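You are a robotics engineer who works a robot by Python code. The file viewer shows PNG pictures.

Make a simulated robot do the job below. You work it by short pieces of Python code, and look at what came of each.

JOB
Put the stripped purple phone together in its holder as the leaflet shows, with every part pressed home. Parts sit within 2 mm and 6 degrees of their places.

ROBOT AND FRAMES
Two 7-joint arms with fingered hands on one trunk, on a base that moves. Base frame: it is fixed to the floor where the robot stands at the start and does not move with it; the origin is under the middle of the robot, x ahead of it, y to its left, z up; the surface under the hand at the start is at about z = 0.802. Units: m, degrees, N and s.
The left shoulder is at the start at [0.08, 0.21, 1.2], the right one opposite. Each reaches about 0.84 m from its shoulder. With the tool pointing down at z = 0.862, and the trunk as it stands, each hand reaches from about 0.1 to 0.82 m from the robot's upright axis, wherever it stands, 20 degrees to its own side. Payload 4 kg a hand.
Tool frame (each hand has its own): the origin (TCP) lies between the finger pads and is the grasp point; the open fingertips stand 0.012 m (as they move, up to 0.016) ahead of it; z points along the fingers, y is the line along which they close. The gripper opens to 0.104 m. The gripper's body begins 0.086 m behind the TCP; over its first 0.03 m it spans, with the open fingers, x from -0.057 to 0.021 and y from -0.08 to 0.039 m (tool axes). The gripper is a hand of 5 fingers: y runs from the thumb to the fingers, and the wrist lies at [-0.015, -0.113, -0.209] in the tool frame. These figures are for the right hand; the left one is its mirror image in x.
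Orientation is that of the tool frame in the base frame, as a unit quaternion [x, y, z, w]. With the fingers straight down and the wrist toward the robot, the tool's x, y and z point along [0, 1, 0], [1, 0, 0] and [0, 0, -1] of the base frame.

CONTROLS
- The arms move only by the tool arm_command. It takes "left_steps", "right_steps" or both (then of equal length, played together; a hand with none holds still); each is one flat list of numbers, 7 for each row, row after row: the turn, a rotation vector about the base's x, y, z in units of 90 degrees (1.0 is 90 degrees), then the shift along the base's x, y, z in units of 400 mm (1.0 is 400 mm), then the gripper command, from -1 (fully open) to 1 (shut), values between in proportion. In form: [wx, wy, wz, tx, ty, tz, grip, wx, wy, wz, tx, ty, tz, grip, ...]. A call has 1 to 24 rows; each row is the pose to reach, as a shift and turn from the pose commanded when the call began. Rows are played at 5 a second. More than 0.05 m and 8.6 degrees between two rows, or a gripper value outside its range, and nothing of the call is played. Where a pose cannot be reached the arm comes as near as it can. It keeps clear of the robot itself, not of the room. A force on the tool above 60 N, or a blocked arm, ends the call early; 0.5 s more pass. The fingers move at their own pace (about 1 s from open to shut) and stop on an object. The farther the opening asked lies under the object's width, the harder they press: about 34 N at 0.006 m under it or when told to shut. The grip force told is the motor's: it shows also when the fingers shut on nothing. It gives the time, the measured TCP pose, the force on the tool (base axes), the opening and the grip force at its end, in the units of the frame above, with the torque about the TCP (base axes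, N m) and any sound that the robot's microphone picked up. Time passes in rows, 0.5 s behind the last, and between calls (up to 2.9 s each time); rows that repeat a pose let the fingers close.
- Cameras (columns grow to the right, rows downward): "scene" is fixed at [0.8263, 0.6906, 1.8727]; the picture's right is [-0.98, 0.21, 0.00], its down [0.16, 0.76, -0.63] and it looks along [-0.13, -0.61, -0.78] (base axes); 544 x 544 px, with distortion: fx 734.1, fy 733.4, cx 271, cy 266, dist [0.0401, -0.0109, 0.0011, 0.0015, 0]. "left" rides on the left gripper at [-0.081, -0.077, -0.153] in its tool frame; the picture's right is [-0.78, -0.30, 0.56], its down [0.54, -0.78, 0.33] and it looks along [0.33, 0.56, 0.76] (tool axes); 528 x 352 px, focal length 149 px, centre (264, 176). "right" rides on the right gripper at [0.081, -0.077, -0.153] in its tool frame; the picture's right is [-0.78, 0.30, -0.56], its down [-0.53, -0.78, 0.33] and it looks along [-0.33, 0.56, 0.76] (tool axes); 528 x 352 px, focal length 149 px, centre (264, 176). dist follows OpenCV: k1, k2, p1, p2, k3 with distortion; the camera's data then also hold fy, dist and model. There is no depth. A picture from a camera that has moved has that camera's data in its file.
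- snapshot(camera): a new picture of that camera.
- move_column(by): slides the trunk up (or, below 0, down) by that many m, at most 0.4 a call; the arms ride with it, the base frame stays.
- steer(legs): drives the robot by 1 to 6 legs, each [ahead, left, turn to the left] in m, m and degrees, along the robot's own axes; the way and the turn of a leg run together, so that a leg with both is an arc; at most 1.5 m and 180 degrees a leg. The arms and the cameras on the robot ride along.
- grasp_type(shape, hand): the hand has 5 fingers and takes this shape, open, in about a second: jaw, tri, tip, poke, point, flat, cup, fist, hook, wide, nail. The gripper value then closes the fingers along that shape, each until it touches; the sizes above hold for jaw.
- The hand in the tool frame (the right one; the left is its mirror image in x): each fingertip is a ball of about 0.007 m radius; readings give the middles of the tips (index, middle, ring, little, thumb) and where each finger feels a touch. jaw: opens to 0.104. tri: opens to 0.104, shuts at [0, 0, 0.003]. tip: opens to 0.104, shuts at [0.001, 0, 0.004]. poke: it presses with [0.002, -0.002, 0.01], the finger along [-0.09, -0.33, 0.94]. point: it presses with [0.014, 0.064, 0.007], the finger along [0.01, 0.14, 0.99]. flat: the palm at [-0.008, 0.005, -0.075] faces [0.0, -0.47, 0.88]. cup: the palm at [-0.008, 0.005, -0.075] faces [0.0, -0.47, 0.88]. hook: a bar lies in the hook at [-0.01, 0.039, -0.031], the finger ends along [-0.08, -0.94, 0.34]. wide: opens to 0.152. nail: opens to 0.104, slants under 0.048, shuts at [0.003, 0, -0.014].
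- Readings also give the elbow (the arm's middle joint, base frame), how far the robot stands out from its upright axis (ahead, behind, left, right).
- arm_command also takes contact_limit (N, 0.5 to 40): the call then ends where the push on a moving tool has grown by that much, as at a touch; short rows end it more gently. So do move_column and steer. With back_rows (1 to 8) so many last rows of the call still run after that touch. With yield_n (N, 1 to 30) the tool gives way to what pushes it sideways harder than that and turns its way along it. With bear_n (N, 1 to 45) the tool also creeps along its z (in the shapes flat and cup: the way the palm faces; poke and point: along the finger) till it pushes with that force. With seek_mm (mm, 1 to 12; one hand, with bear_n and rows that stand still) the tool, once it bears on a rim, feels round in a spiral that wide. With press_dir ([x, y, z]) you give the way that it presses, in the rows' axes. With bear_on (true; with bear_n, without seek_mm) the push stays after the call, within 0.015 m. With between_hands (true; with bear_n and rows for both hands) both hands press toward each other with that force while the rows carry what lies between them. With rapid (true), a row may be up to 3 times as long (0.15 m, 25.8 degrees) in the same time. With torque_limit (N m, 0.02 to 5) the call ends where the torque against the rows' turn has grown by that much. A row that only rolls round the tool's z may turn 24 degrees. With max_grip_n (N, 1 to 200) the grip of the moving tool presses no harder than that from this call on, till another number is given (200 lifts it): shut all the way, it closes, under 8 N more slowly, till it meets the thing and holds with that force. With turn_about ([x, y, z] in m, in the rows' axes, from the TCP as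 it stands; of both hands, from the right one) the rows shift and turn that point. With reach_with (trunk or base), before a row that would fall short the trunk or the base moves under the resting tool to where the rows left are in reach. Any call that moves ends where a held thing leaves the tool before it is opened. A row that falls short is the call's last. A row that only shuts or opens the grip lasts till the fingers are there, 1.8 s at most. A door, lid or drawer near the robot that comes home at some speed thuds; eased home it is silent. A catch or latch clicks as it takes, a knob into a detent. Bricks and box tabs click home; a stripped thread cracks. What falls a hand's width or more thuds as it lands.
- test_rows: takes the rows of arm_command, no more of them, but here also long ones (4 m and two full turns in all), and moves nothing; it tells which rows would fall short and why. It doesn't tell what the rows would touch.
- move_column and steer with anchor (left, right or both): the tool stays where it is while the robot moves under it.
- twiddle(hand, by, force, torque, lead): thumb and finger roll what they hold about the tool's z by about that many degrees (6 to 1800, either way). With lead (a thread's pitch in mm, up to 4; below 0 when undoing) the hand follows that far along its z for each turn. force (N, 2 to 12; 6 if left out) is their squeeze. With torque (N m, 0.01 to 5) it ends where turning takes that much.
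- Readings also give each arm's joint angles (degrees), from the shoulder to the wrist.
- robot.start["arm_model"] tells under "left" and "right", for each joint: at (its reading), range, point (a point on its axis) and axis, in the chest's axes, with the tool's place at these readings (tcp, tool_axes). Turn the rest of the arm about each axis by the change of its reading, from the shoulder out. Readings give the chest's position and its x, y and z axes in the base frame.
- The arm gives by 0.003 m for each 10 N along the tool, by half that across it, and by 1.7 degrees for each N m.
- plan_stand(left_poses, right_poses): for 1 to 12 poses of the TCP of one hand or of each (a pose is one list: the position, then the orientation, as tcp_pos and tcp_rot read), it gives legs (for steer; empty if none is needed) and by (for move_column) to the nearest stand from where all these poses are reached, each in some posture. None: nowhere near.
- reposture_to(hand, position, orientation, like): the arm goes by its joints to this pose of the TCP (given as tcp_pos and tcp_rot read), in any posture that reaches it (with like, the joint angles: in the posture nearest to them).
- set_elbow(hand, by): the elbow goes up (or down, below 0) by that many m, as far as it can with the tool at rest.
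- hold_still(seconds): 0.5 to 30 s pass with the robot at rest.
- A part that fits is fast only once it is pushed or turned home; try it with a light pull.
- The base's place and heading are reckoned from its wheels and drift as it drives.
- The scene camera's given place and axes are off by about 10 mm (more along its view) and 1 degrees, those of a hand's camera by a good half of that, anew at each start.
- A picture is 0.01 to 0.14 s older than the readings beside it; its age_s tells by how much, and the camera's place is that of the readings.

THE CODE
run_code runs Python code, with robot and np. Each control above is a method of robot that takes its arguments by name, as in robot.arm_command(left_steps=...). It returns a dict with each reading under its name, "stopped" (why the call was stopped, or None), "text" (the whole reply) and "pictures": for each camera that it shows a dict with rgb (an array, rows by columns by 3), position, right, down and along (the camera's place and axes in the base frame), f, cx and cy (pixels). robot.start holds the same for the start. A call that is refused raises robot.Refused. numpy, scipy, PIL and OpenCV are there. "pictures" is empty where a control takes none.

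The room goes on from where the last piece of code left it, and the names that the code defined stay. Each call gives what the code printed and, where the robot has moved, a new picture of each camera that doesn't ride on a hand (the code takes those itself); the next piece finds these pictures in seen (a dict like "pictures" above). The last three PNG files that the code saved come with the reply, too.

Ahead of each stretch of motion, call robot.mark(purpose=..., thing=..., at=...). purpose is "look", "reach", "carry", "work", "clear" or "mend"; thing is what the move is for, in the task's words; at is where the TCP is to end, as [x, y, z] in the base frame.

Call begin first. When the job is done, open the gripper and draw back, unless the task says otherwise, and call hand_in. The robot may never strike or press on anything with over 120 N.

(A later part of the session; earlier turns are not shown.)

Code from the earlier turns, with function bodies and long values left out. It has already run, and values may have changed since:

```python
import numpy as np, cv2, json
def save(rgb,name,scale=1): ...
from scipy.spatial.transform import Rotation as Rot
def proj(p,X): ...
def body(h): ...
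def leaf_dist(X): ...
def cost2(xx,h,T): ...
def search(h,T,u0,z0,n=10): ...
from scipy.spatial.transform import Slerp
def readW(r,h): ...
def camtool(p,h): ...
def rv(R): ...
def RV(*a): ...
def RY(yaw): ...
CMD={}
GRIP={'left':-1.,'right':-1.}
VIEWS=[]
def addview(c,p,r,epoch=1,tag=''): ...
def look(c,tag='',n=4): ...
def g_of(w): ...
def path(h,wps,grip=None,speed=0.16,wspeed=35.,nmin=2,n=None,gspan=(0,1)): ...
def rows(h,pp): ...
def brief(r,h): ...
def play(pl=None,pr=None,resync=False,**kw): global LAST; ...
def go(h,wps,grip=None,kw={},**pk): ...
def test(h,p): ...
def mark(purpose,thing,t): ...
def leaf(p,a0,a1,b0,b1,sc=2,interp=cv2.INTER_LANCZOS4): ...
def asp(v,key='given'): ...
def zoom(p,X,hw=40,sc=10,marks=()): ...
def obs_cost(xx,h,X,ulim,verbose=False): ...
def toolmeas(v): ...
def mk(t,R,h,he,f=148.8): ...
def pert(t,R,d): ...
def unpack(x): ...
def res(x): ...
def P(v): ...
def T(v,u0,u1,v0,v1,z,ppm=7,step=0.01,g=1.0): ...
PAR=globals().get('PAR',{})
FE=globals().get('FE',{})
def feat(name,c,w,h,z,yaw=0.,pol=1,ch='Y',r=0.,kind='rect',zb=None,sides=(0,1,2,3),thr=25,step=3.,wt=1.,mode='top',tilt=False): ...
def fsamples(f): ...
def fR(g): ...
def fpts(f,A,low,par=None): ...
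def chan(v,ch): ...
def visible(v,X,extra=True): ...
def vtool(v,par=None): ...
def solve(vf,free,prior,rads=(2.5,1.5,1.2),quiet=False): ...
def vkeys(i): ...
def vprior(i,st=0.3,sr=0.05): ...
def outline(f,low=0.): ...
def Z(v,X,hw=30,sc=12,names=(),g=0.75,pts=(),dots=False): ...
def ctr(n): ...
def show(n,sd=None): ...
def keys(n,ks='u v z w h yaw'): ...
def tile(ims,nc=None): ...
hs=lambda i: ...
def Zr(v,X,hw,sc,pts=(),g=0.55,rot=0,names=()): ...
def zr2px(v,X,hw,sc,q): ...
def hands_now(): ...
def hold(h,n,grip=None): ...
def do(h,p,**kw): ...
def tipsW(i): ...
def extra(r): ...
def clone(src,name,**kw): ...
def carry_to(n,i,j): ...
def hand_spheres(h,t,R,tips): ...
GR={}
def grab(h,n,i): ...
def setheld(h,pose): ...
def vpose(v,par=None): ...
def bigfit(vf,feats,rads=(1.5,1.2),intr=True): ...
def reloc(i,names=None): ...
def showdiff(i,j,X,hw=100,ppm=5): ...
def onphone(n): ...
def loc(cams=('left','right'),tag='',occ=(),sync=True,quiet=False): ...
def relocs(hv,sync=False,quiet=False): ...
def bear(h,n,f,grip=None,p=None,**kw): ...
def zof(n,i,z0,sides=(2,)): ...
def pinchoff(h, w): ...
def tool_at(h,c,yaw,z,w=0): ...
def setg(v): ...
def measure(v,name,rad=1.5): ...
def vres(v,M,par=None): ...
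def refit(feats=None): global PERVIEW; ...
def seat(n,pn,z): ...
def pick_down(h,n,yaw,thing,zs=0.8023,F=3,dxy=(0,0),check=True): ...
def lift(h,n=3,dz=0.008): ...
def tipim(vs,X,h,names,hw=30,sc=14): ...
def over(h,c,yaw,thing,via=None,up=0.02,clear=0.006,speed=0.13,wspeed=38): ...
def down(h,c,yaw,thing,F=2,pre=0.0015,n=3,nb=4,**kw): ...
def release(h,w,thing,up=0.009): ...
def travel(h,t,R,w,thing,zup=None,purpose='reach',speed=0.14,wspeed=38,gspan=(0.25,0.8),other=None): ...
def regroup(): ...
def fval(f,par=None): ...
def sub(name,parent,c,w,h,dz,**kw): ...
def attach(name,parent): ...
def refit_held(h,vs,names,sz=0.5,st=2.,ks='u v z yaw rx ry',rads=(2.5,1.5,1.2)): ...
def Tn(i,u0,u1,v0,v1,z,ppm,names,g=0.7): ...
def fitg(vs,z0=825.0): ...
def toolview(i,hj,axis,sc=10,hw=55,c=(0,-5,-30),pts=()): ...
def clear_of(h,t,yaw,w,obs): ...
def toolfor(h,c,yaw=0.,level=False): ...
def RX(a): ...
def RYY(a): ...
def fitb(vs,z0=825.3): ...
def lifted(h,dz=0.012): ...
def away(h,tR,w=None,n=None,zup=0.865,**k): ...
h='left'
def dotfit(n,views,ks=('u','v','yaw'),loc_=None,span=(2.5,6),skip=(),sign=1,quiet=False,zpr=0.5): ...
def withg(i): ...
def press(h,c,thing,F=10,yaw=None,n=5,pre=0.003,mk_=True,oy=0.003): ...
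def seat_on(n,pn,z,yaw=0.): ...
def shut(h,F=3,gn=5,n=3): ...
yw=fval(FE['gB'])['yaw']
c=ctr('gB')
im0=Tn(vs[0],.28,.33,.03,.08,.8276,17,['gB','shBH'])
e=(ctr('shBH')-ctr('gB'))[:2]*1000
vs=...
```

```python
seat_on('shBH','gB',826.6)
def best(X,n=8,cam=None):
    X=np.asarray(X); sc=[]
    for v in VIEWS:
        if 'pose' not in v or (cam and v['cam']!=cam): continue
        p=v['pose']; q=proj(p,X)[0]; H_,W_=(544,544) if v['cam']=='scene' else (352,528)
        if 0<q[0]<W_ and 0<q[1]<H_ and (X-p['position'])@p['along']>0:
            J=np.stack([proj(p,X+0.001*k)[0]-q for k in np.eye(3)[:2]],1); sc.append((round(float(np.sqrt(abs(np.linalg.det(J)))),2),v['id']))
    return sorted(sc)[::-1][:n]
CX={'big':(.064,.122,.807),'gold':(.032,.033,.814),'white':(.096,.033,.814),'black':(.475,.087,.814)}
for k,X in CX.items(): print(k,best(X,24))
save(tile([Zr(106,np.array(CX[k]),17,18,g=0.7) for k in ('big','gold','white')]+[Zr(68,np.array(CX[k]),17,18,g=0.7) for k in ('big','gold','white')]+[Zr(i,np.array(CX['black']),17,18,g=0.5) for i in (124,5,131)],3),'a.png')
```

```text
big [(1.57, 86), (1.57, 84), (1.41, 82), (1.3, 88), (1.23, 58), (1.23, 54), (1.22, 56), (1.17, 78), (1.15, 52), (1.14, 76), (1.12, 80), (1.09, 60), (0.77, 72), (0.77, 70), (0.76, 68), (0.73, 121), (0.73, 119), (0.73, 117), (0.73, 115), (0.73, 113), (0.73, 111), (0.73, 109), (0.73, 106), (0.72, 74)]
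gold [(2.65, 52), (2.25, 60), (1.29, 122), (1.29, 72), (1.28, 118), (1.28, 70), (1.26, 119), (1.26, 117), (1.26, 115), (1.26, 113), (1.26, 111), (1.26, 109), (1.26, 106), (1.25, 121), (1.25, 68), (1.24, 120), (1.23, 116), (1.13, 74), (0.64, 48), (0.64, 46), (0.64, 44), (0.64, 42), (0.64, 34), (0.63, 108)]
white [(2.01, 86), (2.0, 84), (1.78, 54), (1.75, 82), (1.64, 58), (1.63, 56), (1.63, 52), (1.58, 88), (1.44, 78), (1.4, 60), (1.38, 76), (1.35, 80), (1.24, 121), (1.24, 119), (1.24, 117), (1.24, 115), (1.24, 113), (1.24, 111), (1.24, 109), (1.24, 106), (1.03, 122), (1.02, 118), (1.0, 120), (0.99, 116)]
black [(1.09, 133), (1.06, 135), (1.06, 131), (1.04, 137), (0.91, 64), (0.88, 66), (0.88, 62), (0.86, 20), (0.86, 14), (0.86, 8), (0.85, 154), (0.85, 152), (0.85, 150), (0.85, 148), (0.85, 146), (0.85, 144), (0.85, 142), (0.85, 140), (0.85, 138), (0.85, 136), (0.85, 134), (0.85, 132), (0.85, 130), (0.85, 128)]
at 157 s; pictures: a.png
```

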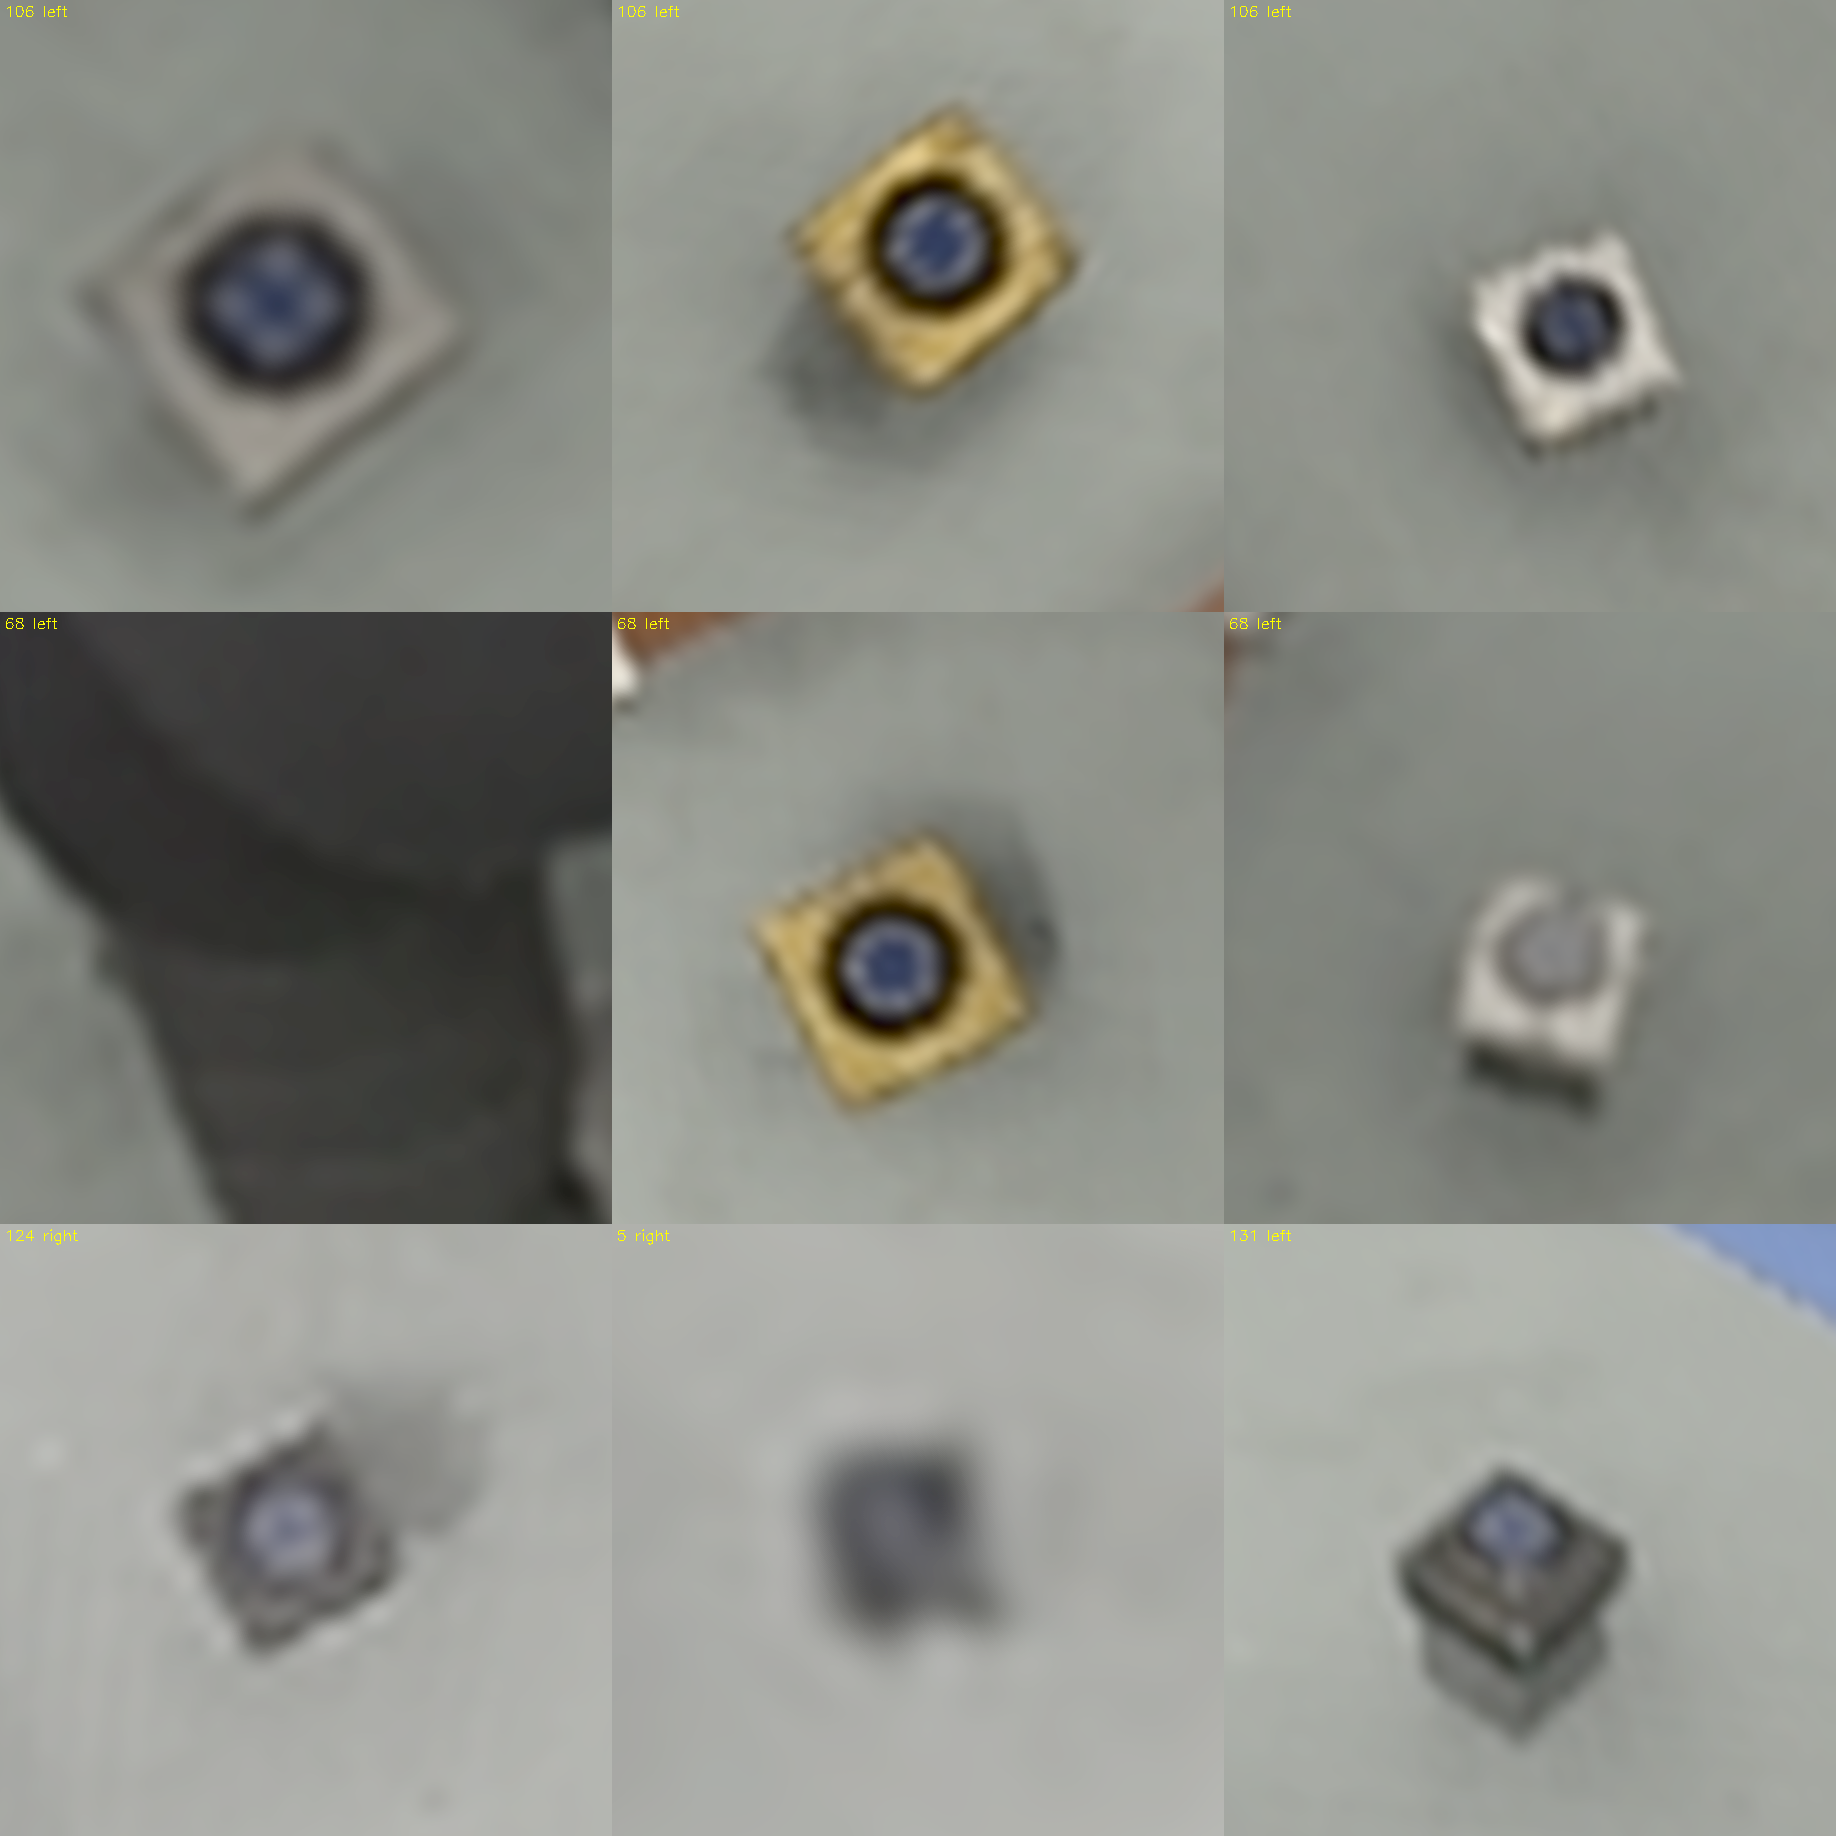

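```python
feat('cW',(96.5,33),9.5,9.5,813.5,0,pol=1,ch='Y',thr=12,step=1.5,mode='top')
feat('cG',(32,33.5),12,12,813.5,0,pol=1,ch='RB',thr=12,step=1.5,mode='top')
feat('cB',(64,123),16,16,805.8,25,pol=1,ch='RB',thr=3,step=2,mode='top')
feat('cK',(475,87),9.5,9.5,813.5,0,pol=-1,ch='Y',thr=12,step=1.5,mode='sil',zb=2.5)
vw={'cW':[86,82,52,78,106,122,68],'cG':[52,60,122,72,106,68,116],'cB':[86,82,88,58,78,52,106],'cK':[133,131,137,124,140,64]}
for n,ids in vw.items():
    sd=solve({i:[n] for i in ids},keys(n,'u v z w h yaw'+(' t' if n=='cK' else '')),{'cK.t':(2.5,1)} if n=='cK' else {},(3,2,1.5,1.2)); show(n,sd)
ims=[]
for n,ids in vw.items(): ims+=[Zr(i,ctr(n),13,17,g=0.7,names=[n]) for i in (ids[0],ids[2],ids[4],ids[5])]
save(tile(ims,4),'a.png')
```

```text
fit {86: (20, 0.16), 82: (20, 0.15), 52: (20, 0.17), 78: (20, 0.12), 106: (20, 0.22), 122: (20, 0.25), 68: (19, 0.17)}
cW u=94.06±0.03 v=31.21±0.04 w=8.79±0.05 h=8.90±0.05 z=812.21±0.09 yaw=-0.43±0.52 t=0.00
fit {52: (11, 0.53), 60: (15, 0.39), 122: (24, 0.46), 72: (28, 0.48), 106: (21, 0.38), 68: (28, 0.27), 116: (25, 0.46)}
cG u=29.36±0.03 v=31.43±0.03 w=11.71±0.06 h=12.41±0.07 z=812.33±0.10 yaw=-1.58±0.42 t=0.00
fit {86: (28, 0.26), 82: (28, 0.2), 88: (28, 0.33), 58: (23, 0.26), 78: (10, 0.51), 52: (28, 0.28), 106: (28, 0.32)}
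cB u=62.59±0.03 v=121.84±0.06 w=15.29±0.06 h=15.68±0.06 z=808.18±0.29 yaw=23.88±0.27 t=0.00
fit {133: (23, 0.03), 131: (24, 0.05), 137: (24, 0.06), 124: (24, 0.05), 140: (24, 0.07), 64: (24, 0.1)}
cK u=474.04±0.09 v=87.46±0.09 w=10.17±0.18 h=10.17±0.17 z=812.38±0.22 yaw=0.75±0.78 t=2.90±0.31
at 157 s; pictures: a.png
```

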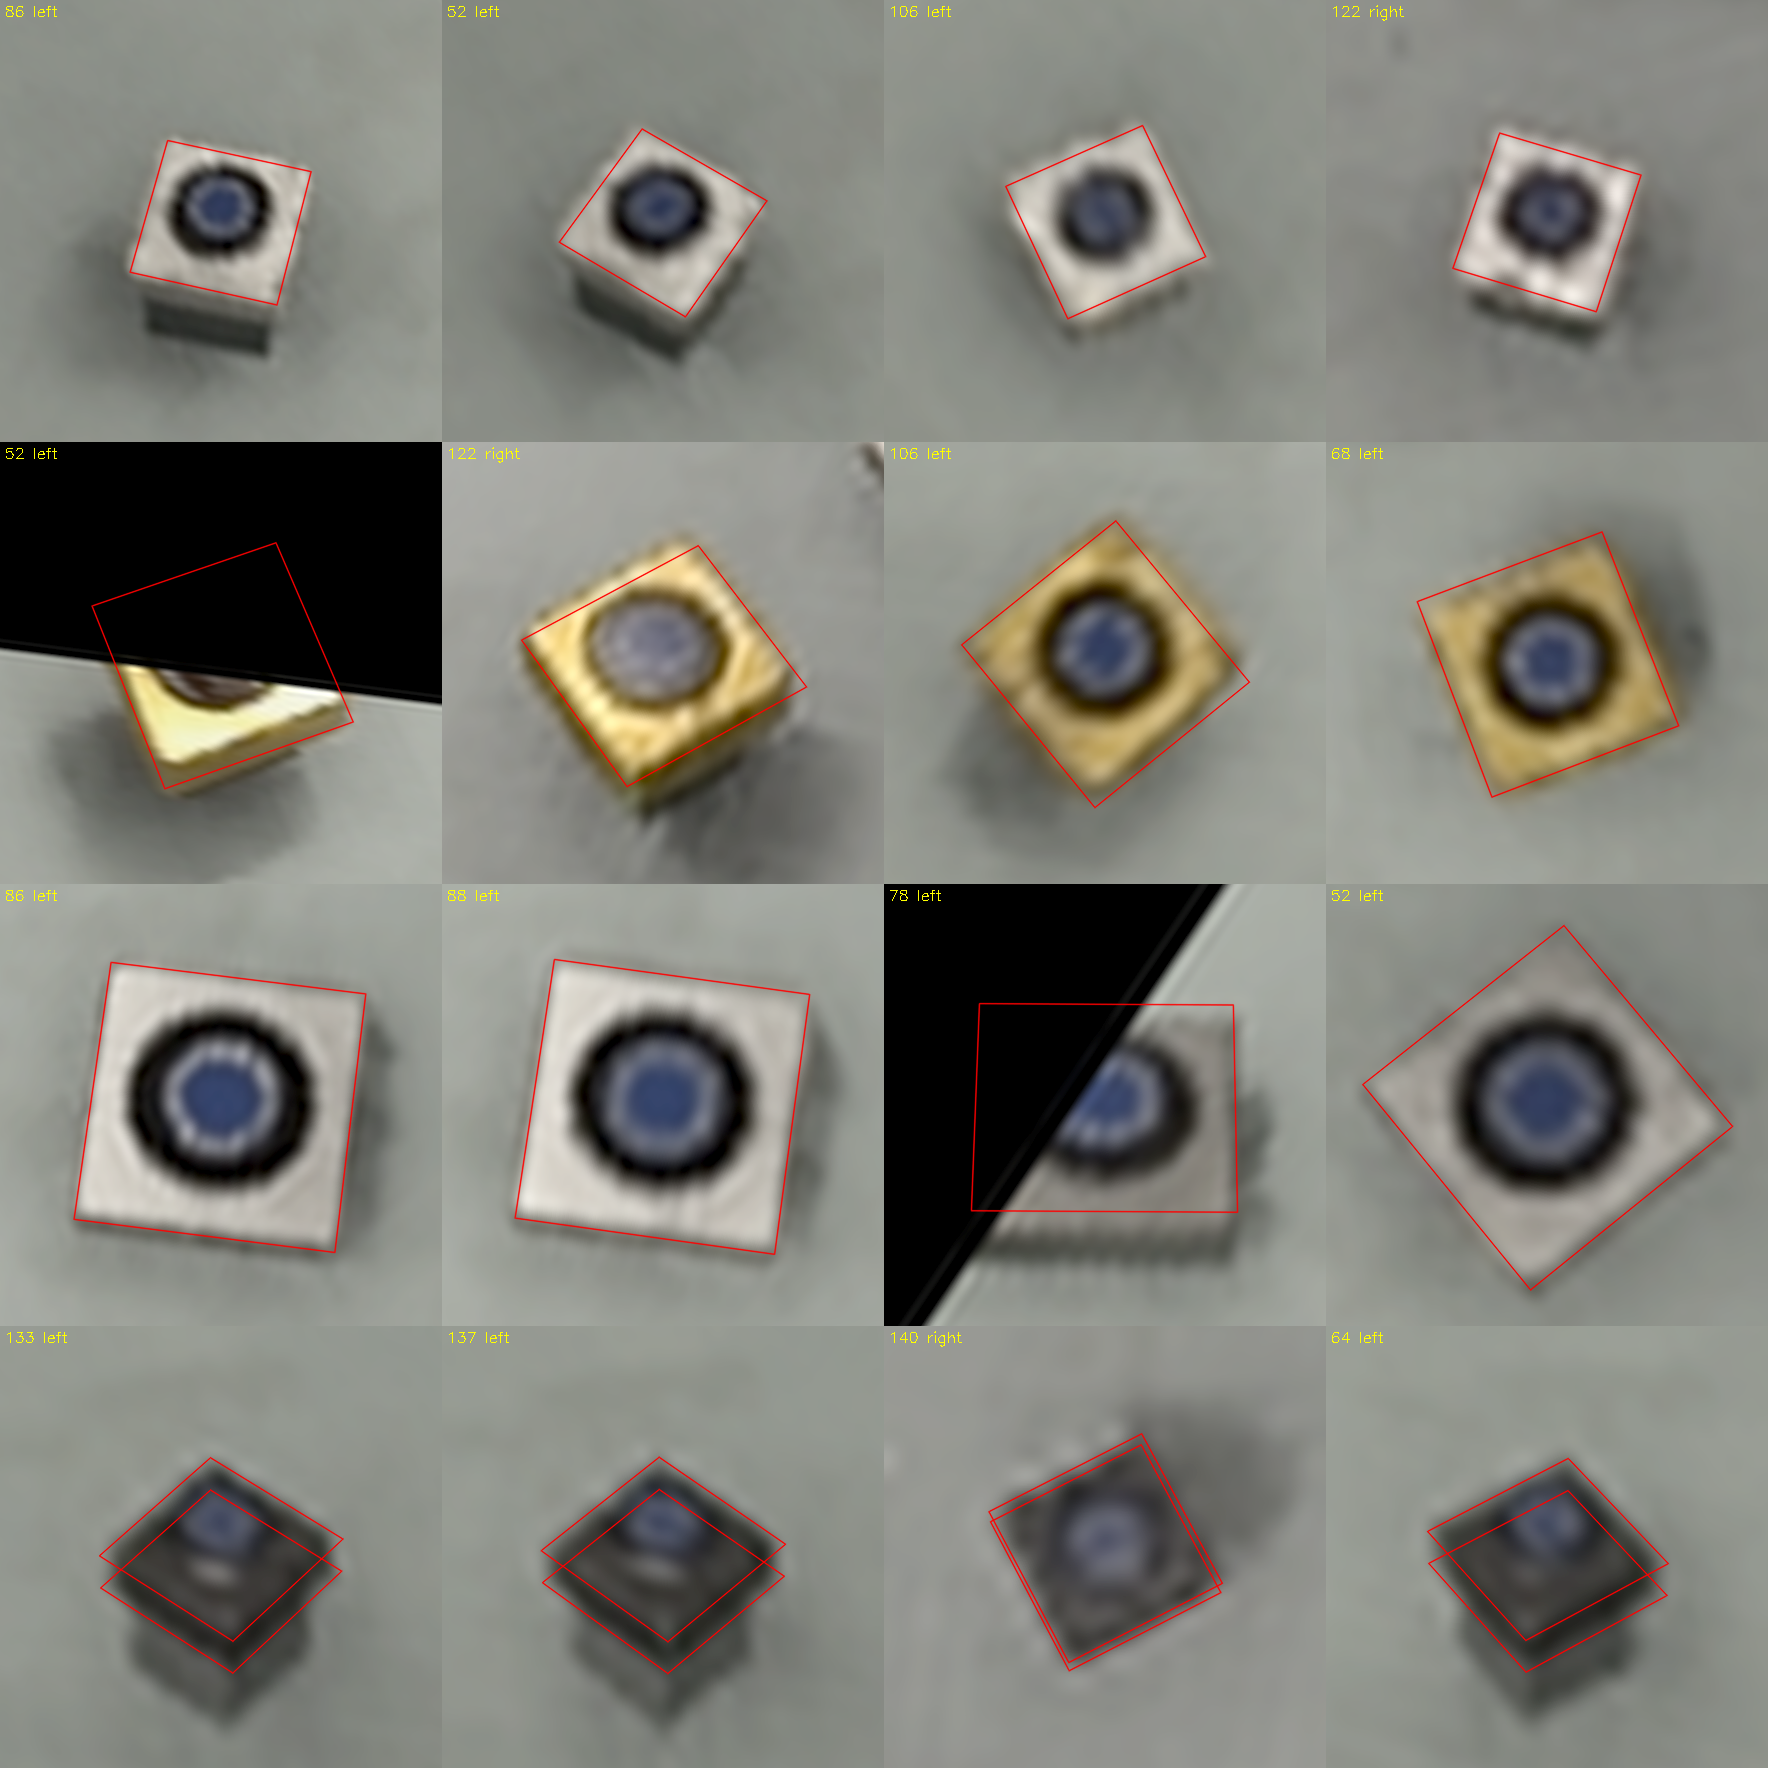

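```python
for i in (70,72,74): print(i,(vtool(VIEWS[i])[0]*1000).round(2))
_press=press
def press(h,c,thing,F=10,**k):
    r=_press(h,c,thing,F,**k)
    if h=='left': CMD[h]=(CMD[h][0]-[0,0,0.0003*max(r[h+'_wrist_force'][2],0)],CMD[h][1])
    return r
CMD['left']=(CMD['left'][0]-[0,0,0.0035],CMD['left'][1])
PAR['cW.w']=PAR['cW.h']=8.9
sub('cWl','cW',(0,0),6.2,6.2,0.6,kind='circ',pol=-1,ch='Y',thr=15,step=1.5)
sd=solve({i:['cWl'] for i in vw['cW'][:6]},keys('cWl','z w'),{},(2,1.2)); print(PAR['cWl.z'],PAR['cWl.w'])
h='left'; t,R=tool_at(h,ctr('cW'),0,0.812); t[0]-=0.0006
r=travel(h,t,R,0.018,'the front camera',zup=0.85,speed=0.16)
vs=loc(tag='cW_hover')
sd=solve({vs[0]:['cW','cWl']},keys('cW','u v yaw'),{},(2,1.2)); show('cW',sd)
dotfit('shBH',vs[1:],span=(1,3)); show('gB')
save(tile([Zr(vs[0],ctr('cW'),30,14,names=['cW','cWl']),Zr(vs[1],ctr('shBH'),35,12,names=['shBH'])]),'a.png')
```

```text
70 [ 94.35  88.45 804.05]
72 [ 94.66  88.01 803.83]
74 [ 94.71  86.9  827.69]
fit {86: (13, 0.31), 82: (13, 0.25), 52: (13, 0.37), 78: (13, 0.12), 106: (13, 0.04), 122: (13, 0.11)}
1.302065422218917 6.360559113732837
[160.7] left read [ 90.   30.3 813.8] [-0.3 -0.   0. ] cmd [ 91.3  32.  812. ] [-0. -0.  0.] F [ 0.3  0.5 -1.5] w 0.0184 gf 0.1 stopped None {}
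view 155 left: tool [ 91.08  32.04 813.94] [-0.21 -0.13 -0.01] minus cmd [-0.18  0.03  1.94] d [ 0.17  0.61  0.17  0.02 -0.09 -0.03] n 396 res 0.11
view 156 right: tool [478.71 159.1  867.64] [-0.25  0.21 33.06] minus cmd [-0.43 -0.04  0.17] d [ 0.1   0.06 -0.7  -0.02 -0.11 -0.04] n 478 res 0.07
phone shift [-0.32  0.42  0.02]
fit {155: (30, 0.18)}
cW u=94.40±0.16 v=31.36±0.16 w=8.90 h=8.90 z=812.21 yaw=-2.50±4.11 t=0.00
dots [-0.154 -0.187 -0.139 -0.169]
shBH u=305.52 v=54.12 w=18.00 h=22.00 z=826.60 yaw=-1.11 t=0.00
gB u=305.66 v=54.37 w=15.33 h=19.51 z=824.75 yaw=0.19 t=0.00
at 161 s; pictures: scene, a.png
```

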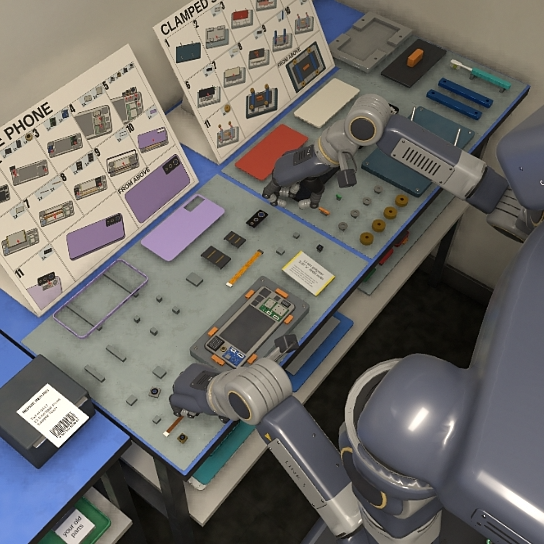

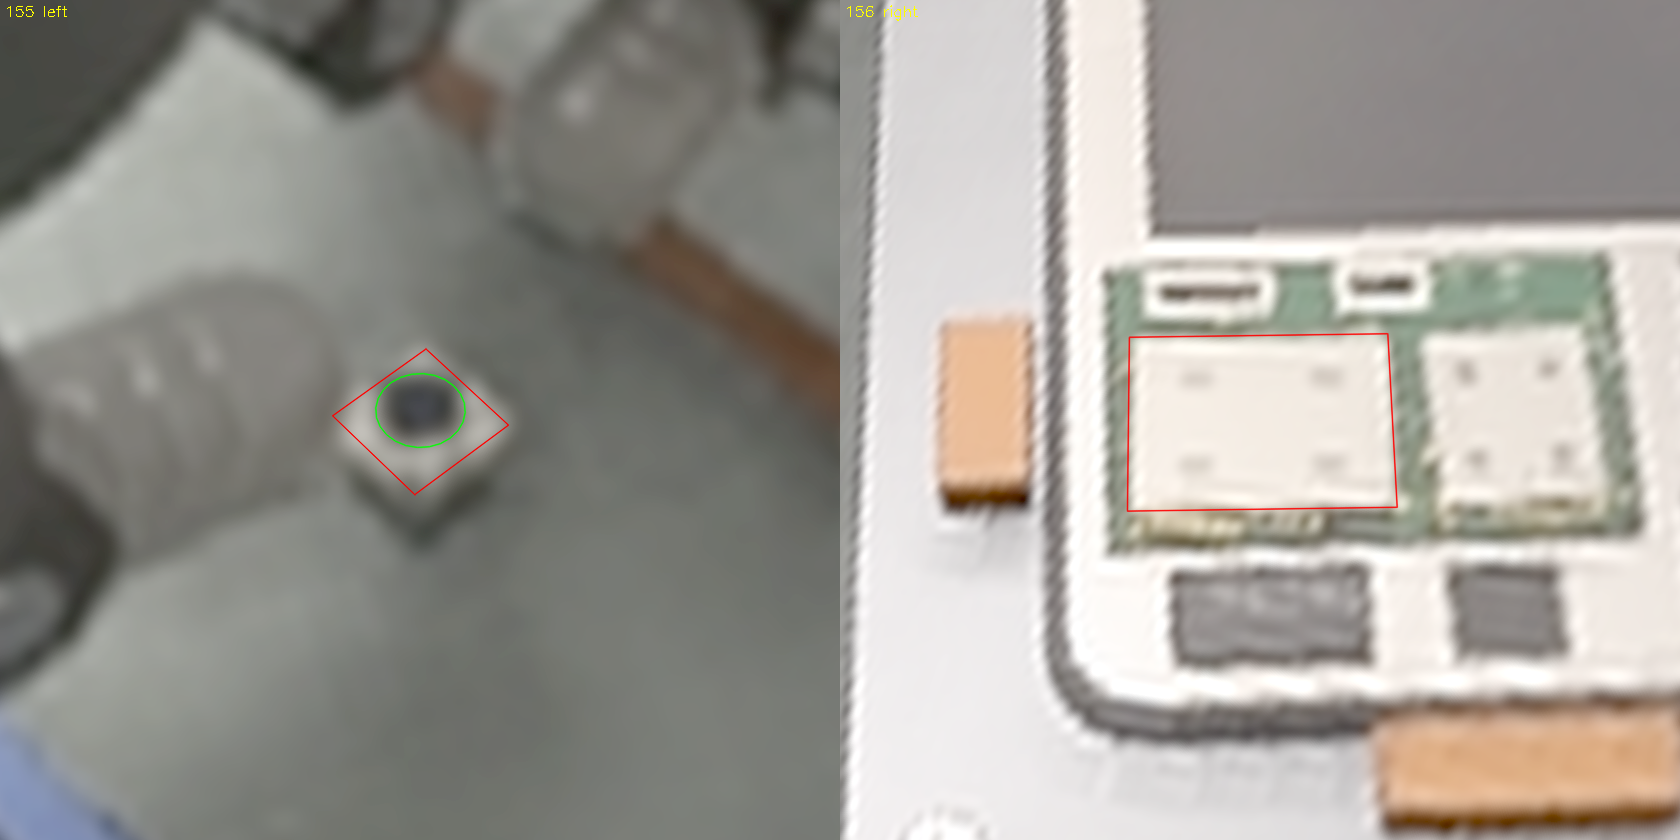

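```python
PAR['cW.yaw']=0.; PAR['cW.u']=94.25; PAR['cW.v']=31.3
def rest_down(h,n,yaw,thing,ztop=0.009,x=0.003):
    c=ctr(n); R=RY(yaw); t=c-R@np.array([-x if h=='left' else x,-0.0008,0]); t[2]=c[2]-ztop
    mark('reach',thing,t)
    p=path(h,[(t,R)],n=4); r=do(h,p+[p[-1]])
    vs=loc(tag=n+'_down'); i=vs[0 if h=='left' else 1]; t1,R1=vtool(VIEWS[i]); print('part in tool frame',((ctr(n)-t1)@R1*1000).round(1),'miss',((t1-t)*1000).round(2))
    return vs,t,R
vs,tg,Rg=rest_down(h,'cW',0,'the front camera')
sd=solve({vs[0]:['cW','cWl']},keys('cW','u v'),{},(2,1.2)); show('cW',sd)
save(tile(tipim(vs,ctr('cW'),h,['cW'],25,16)),'a.png')
```

```text
[161.8] left read [ 90.6  32.4 803.5] [-0.1  0.3  0. ] cmd [ 91.2  32.1 803.2] [-0.  0. -0.] F [ 0.8  0.4 -0.3] w 0.0184 gf 0.0 stopped None {}
view 157 left: tool [ 91.    32.4  803.37] [-0.02  0.28 -0.05] minus cmd [-0.25  0.3   0.15] d [ 0.07 -0.12 -0.52  0.13 -0.04 -0.06] n 352 res 0.11
view 158 right: tool [478.82 159.13 867.57] [-0.24  0.21 33.05] minus cmd [ 0.11  0.03 -0.07] d [ 0.07  0.08 -0.67 -0.01 -0.11 -0.04] n 478 res 0.07
phone shift [-0.34  0.45  0.01]
part in tool frame [-3.2 -1.1 -8.9] miss [-0.25  0.3   0.15]
fit {157: (31, 0.19)}
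cW u=94.34±0.15 v=31.33±0.14 w=8.90 h=8.90 z=812.21 yaw=0.00 t=0.00
at 162 s; pictures: scene, a.png
```

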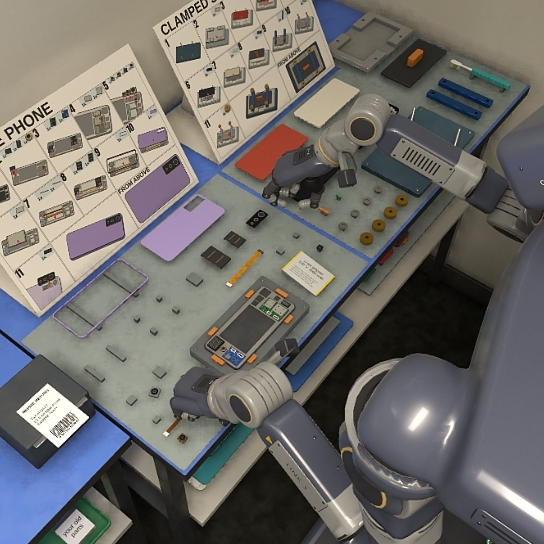

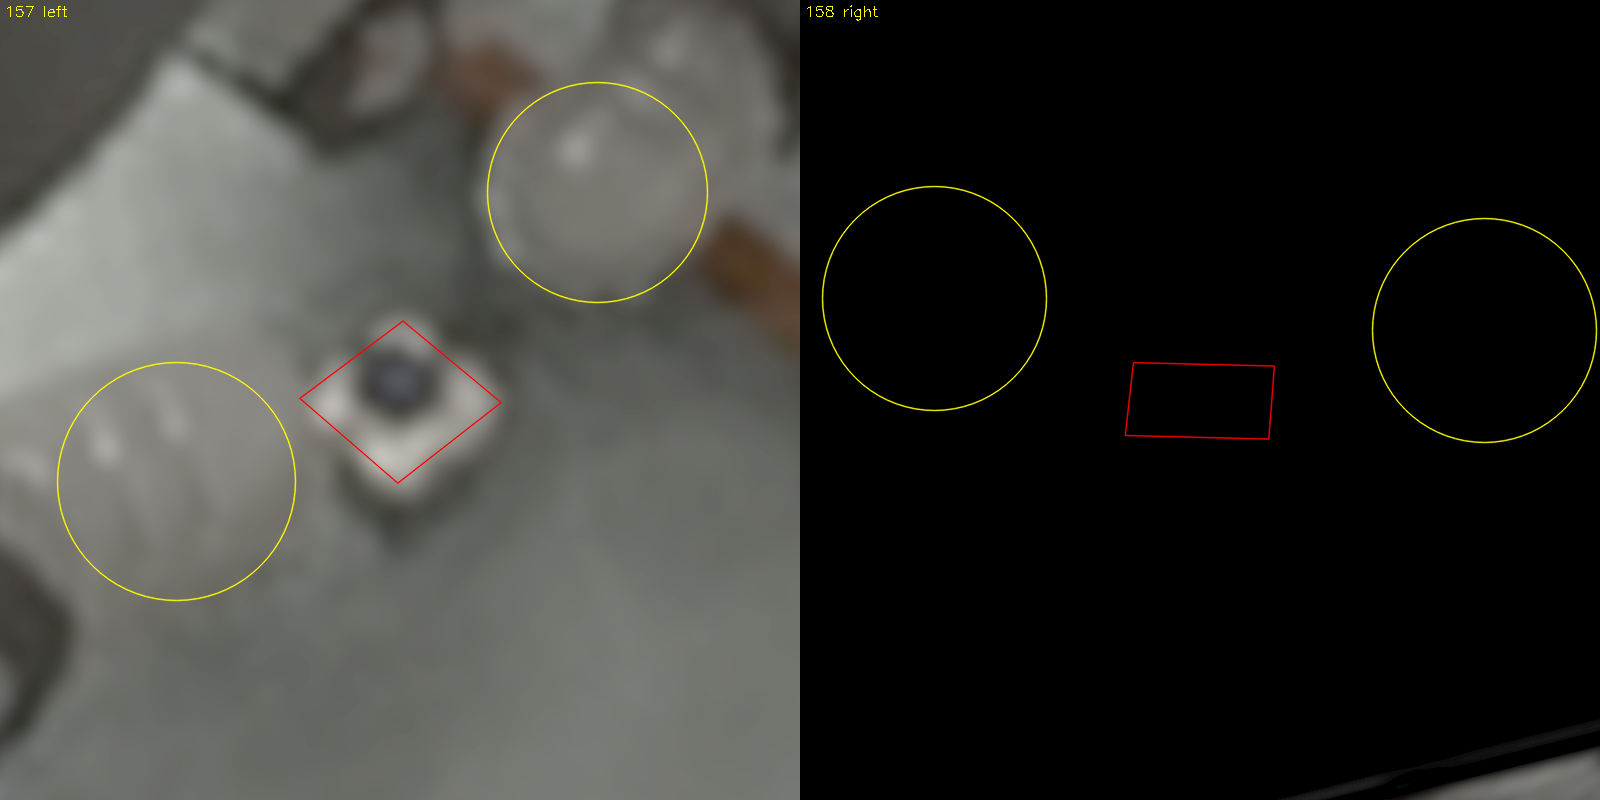

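```python
def shut_free(h,t,R,gn=5,n=3):
    r=do(h,[(t,R,1.0)]*n,max_grip_n=gn); print(r[h+'_fingertips'][0],r[h+'_fingertips'][4]); return r
r=shut_free(h,tg-[0,0,0.0003],Rg)
vs=loc(tag='cW_shut'); clone('cW','cWH'); attach('cWl','cWH')
sd=solve({vs[0]:['cWH','cWl']},keys('cWH','u v yaw'),{'cWH.yaw':(0,2)},(2,1.2)); show('cWH',sd); grab(h,'cWH',vs[0])
save(tipim(vs,ctr('cWH'),h,['cWH'],20,20)[0],'a.png')
```

```text
[162.9] left read [ 91.1  32.8 802.5] [ 0.3  0.  -0.1] cmd [ 91.2  32.1 802.9] [0. 0. 0.] F [-0.3  0.1  0.3] w 0.0047 gf 5.1 stopped None {'left_mean force': [-0.15, -0.46, 0.89], 'left_touch': [[-0.0019, 0.0021, -0.0093], None, None, None, [-0.0024, -0.0072, -0.0098]], 'right_mean force': [0.14, 0.05, -0.05]}
[-0.0046, 0.0083, -0.014] [-0.0013, -0.0114, -0.0149]
view 159 left: tool [ 91.6   32.22 802.49] [ 0.29 -0.1  -0.07] minus cmd [ 0.35  0.12 -0.42] d [-0.27 -0.46 -0.44  0.1  -0.11  0.03] n 361 res 0.12
view 160 right: tool [478.92 159.1  867.51] [-0.22  0.21 33.04] minus cmd [ 0.1  -0.03 -0.05] d [ 0.11 -0.03 -0.67  0.01 -0.1  -0.05] n 474 res 0.07
phone shift [-0.33  0.44 -0.01]
fit {159: (14, 0.27)}
cWH u=94.67±0.20 v=30.24±0.30 w=8.90 h=8.90 z=812.21 yaw=0.08±1.92 t=0.00
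in hand [-3.09 -1.93 -9.73] yaw 0.15
at 163 s; pictures: scene, a.png
```

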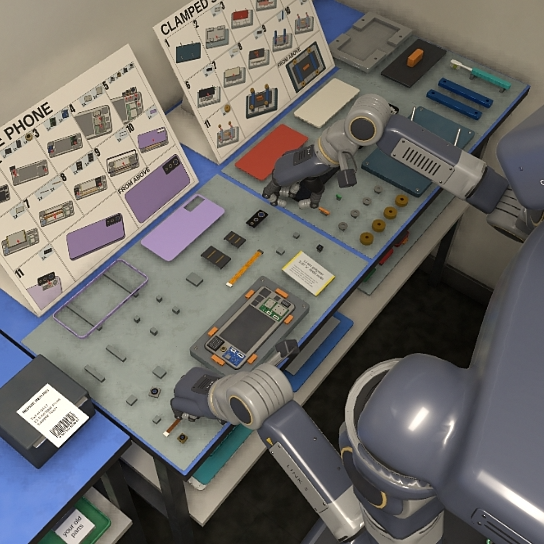

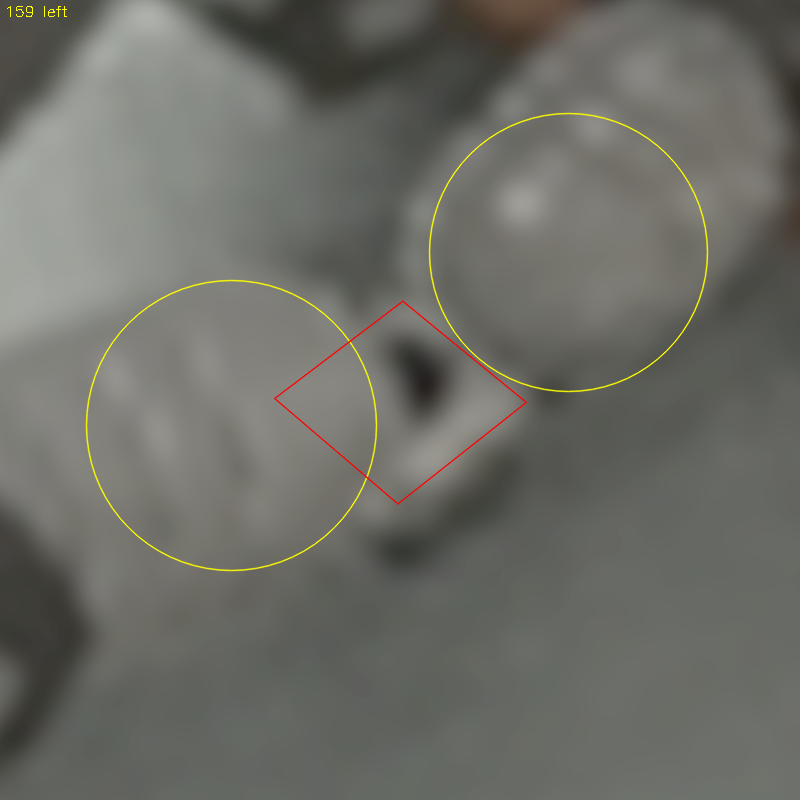

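```python
def carry_from_rest(h,c,yaw,thing,clear=0.006,zup=0.845,speed=0.14,mid=None):
    t,R=toolfor(h,np.asarray(c)+[0,0,clear],yaw); t0,R0=CMD[h]; sl=Slerp([0,1],Rot.from_matrix([R0,R]))
    mark('carry',thing,t-[0,0,clear])
    p0=[(t0+[0,0,0.005],R0,GRIP[h]),(t0+[0,0,0.013],R0,GRIP[h])]
    sv=CMD[h]; CMD[h]=(p0[-1][0],R0)
    p=path(h,[(np.r_[t0[:2]*.9+t[:2]*.1,zup-0.006],sl(.1).as_matrix())]+([mid] if mid else [])+[(np.r_[t0[:2]*.15+t[:2]*.85,zup-0.003],sl(.92).as_matrix()),(t,R)],speed=speed); CMD[h]=sv
    r=do(h,p0+p)
    setheld(h,readW(r,h)); vs=loc(tag='over',occ=[GR[h][0]]); i=vs[0 if h=='left' else 1]
    setheld(h,vtool(VIEWS[i])); show(GR[h][0]); return vs
c=ctr('Pfront'); c[2]=0.8278; yw=fval(FE['Pfront'])['yaw']
vs=carry_from_rest(h,c,yw,'the front camera'); show('Pfront')
save(tile([Zr(i,ctr('cWH'),20,20,names=['cWH','cWl','Pfront']) for i in vs]),'a.png')
save(tile([Zr(i,ctr('cWH'),20,20) for i in vs]),'b.png')
```

```text
[165.7] left read [319.4  73.3 824.4] [-0.3 -0.1  0.2] cmd [320.4  75.3 824.1] [ 0. -0. -0.] F [0.3 0.4 0. ] w 0.0034 gf 5.5 stopped None {'left_touch': [[-0.0008, 0.0013, -0.0079], None, None, None, [-0.0004, -0.0075, -0.0076]]}
view 161 left: tool [319.6   73.63 824.19] [-0.23 -0.04  0.07] minus cmd [-0.83 -1.67  0.12] d [-0.06 -0.18 -0.25  0.07  0.06 -0.06] n 365 res 0.07
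view 162 right: tool [478.96 159.19 867.48] [-0.27  0.23 33.06] minus cmd [ 0.03  0.09 -0.04] d [-0.05  0.12 -0.7  -0.05 -0.11 -0.03] n 242 res 0.1
phone shift [-0.4   0.34  0.09]
cWH u=322.68 v=71.74 w=8.90 h=8.90 z=833.93 yaw=0.22 t=0.00 rx=-0.52 ry=0.06
Pfront u=323.44 v=73.40 w=9.59 h=9.68 z=824.10 yaw=0.26 t=0.00
at 166 s; pictures: scene, a.png, b.png
```

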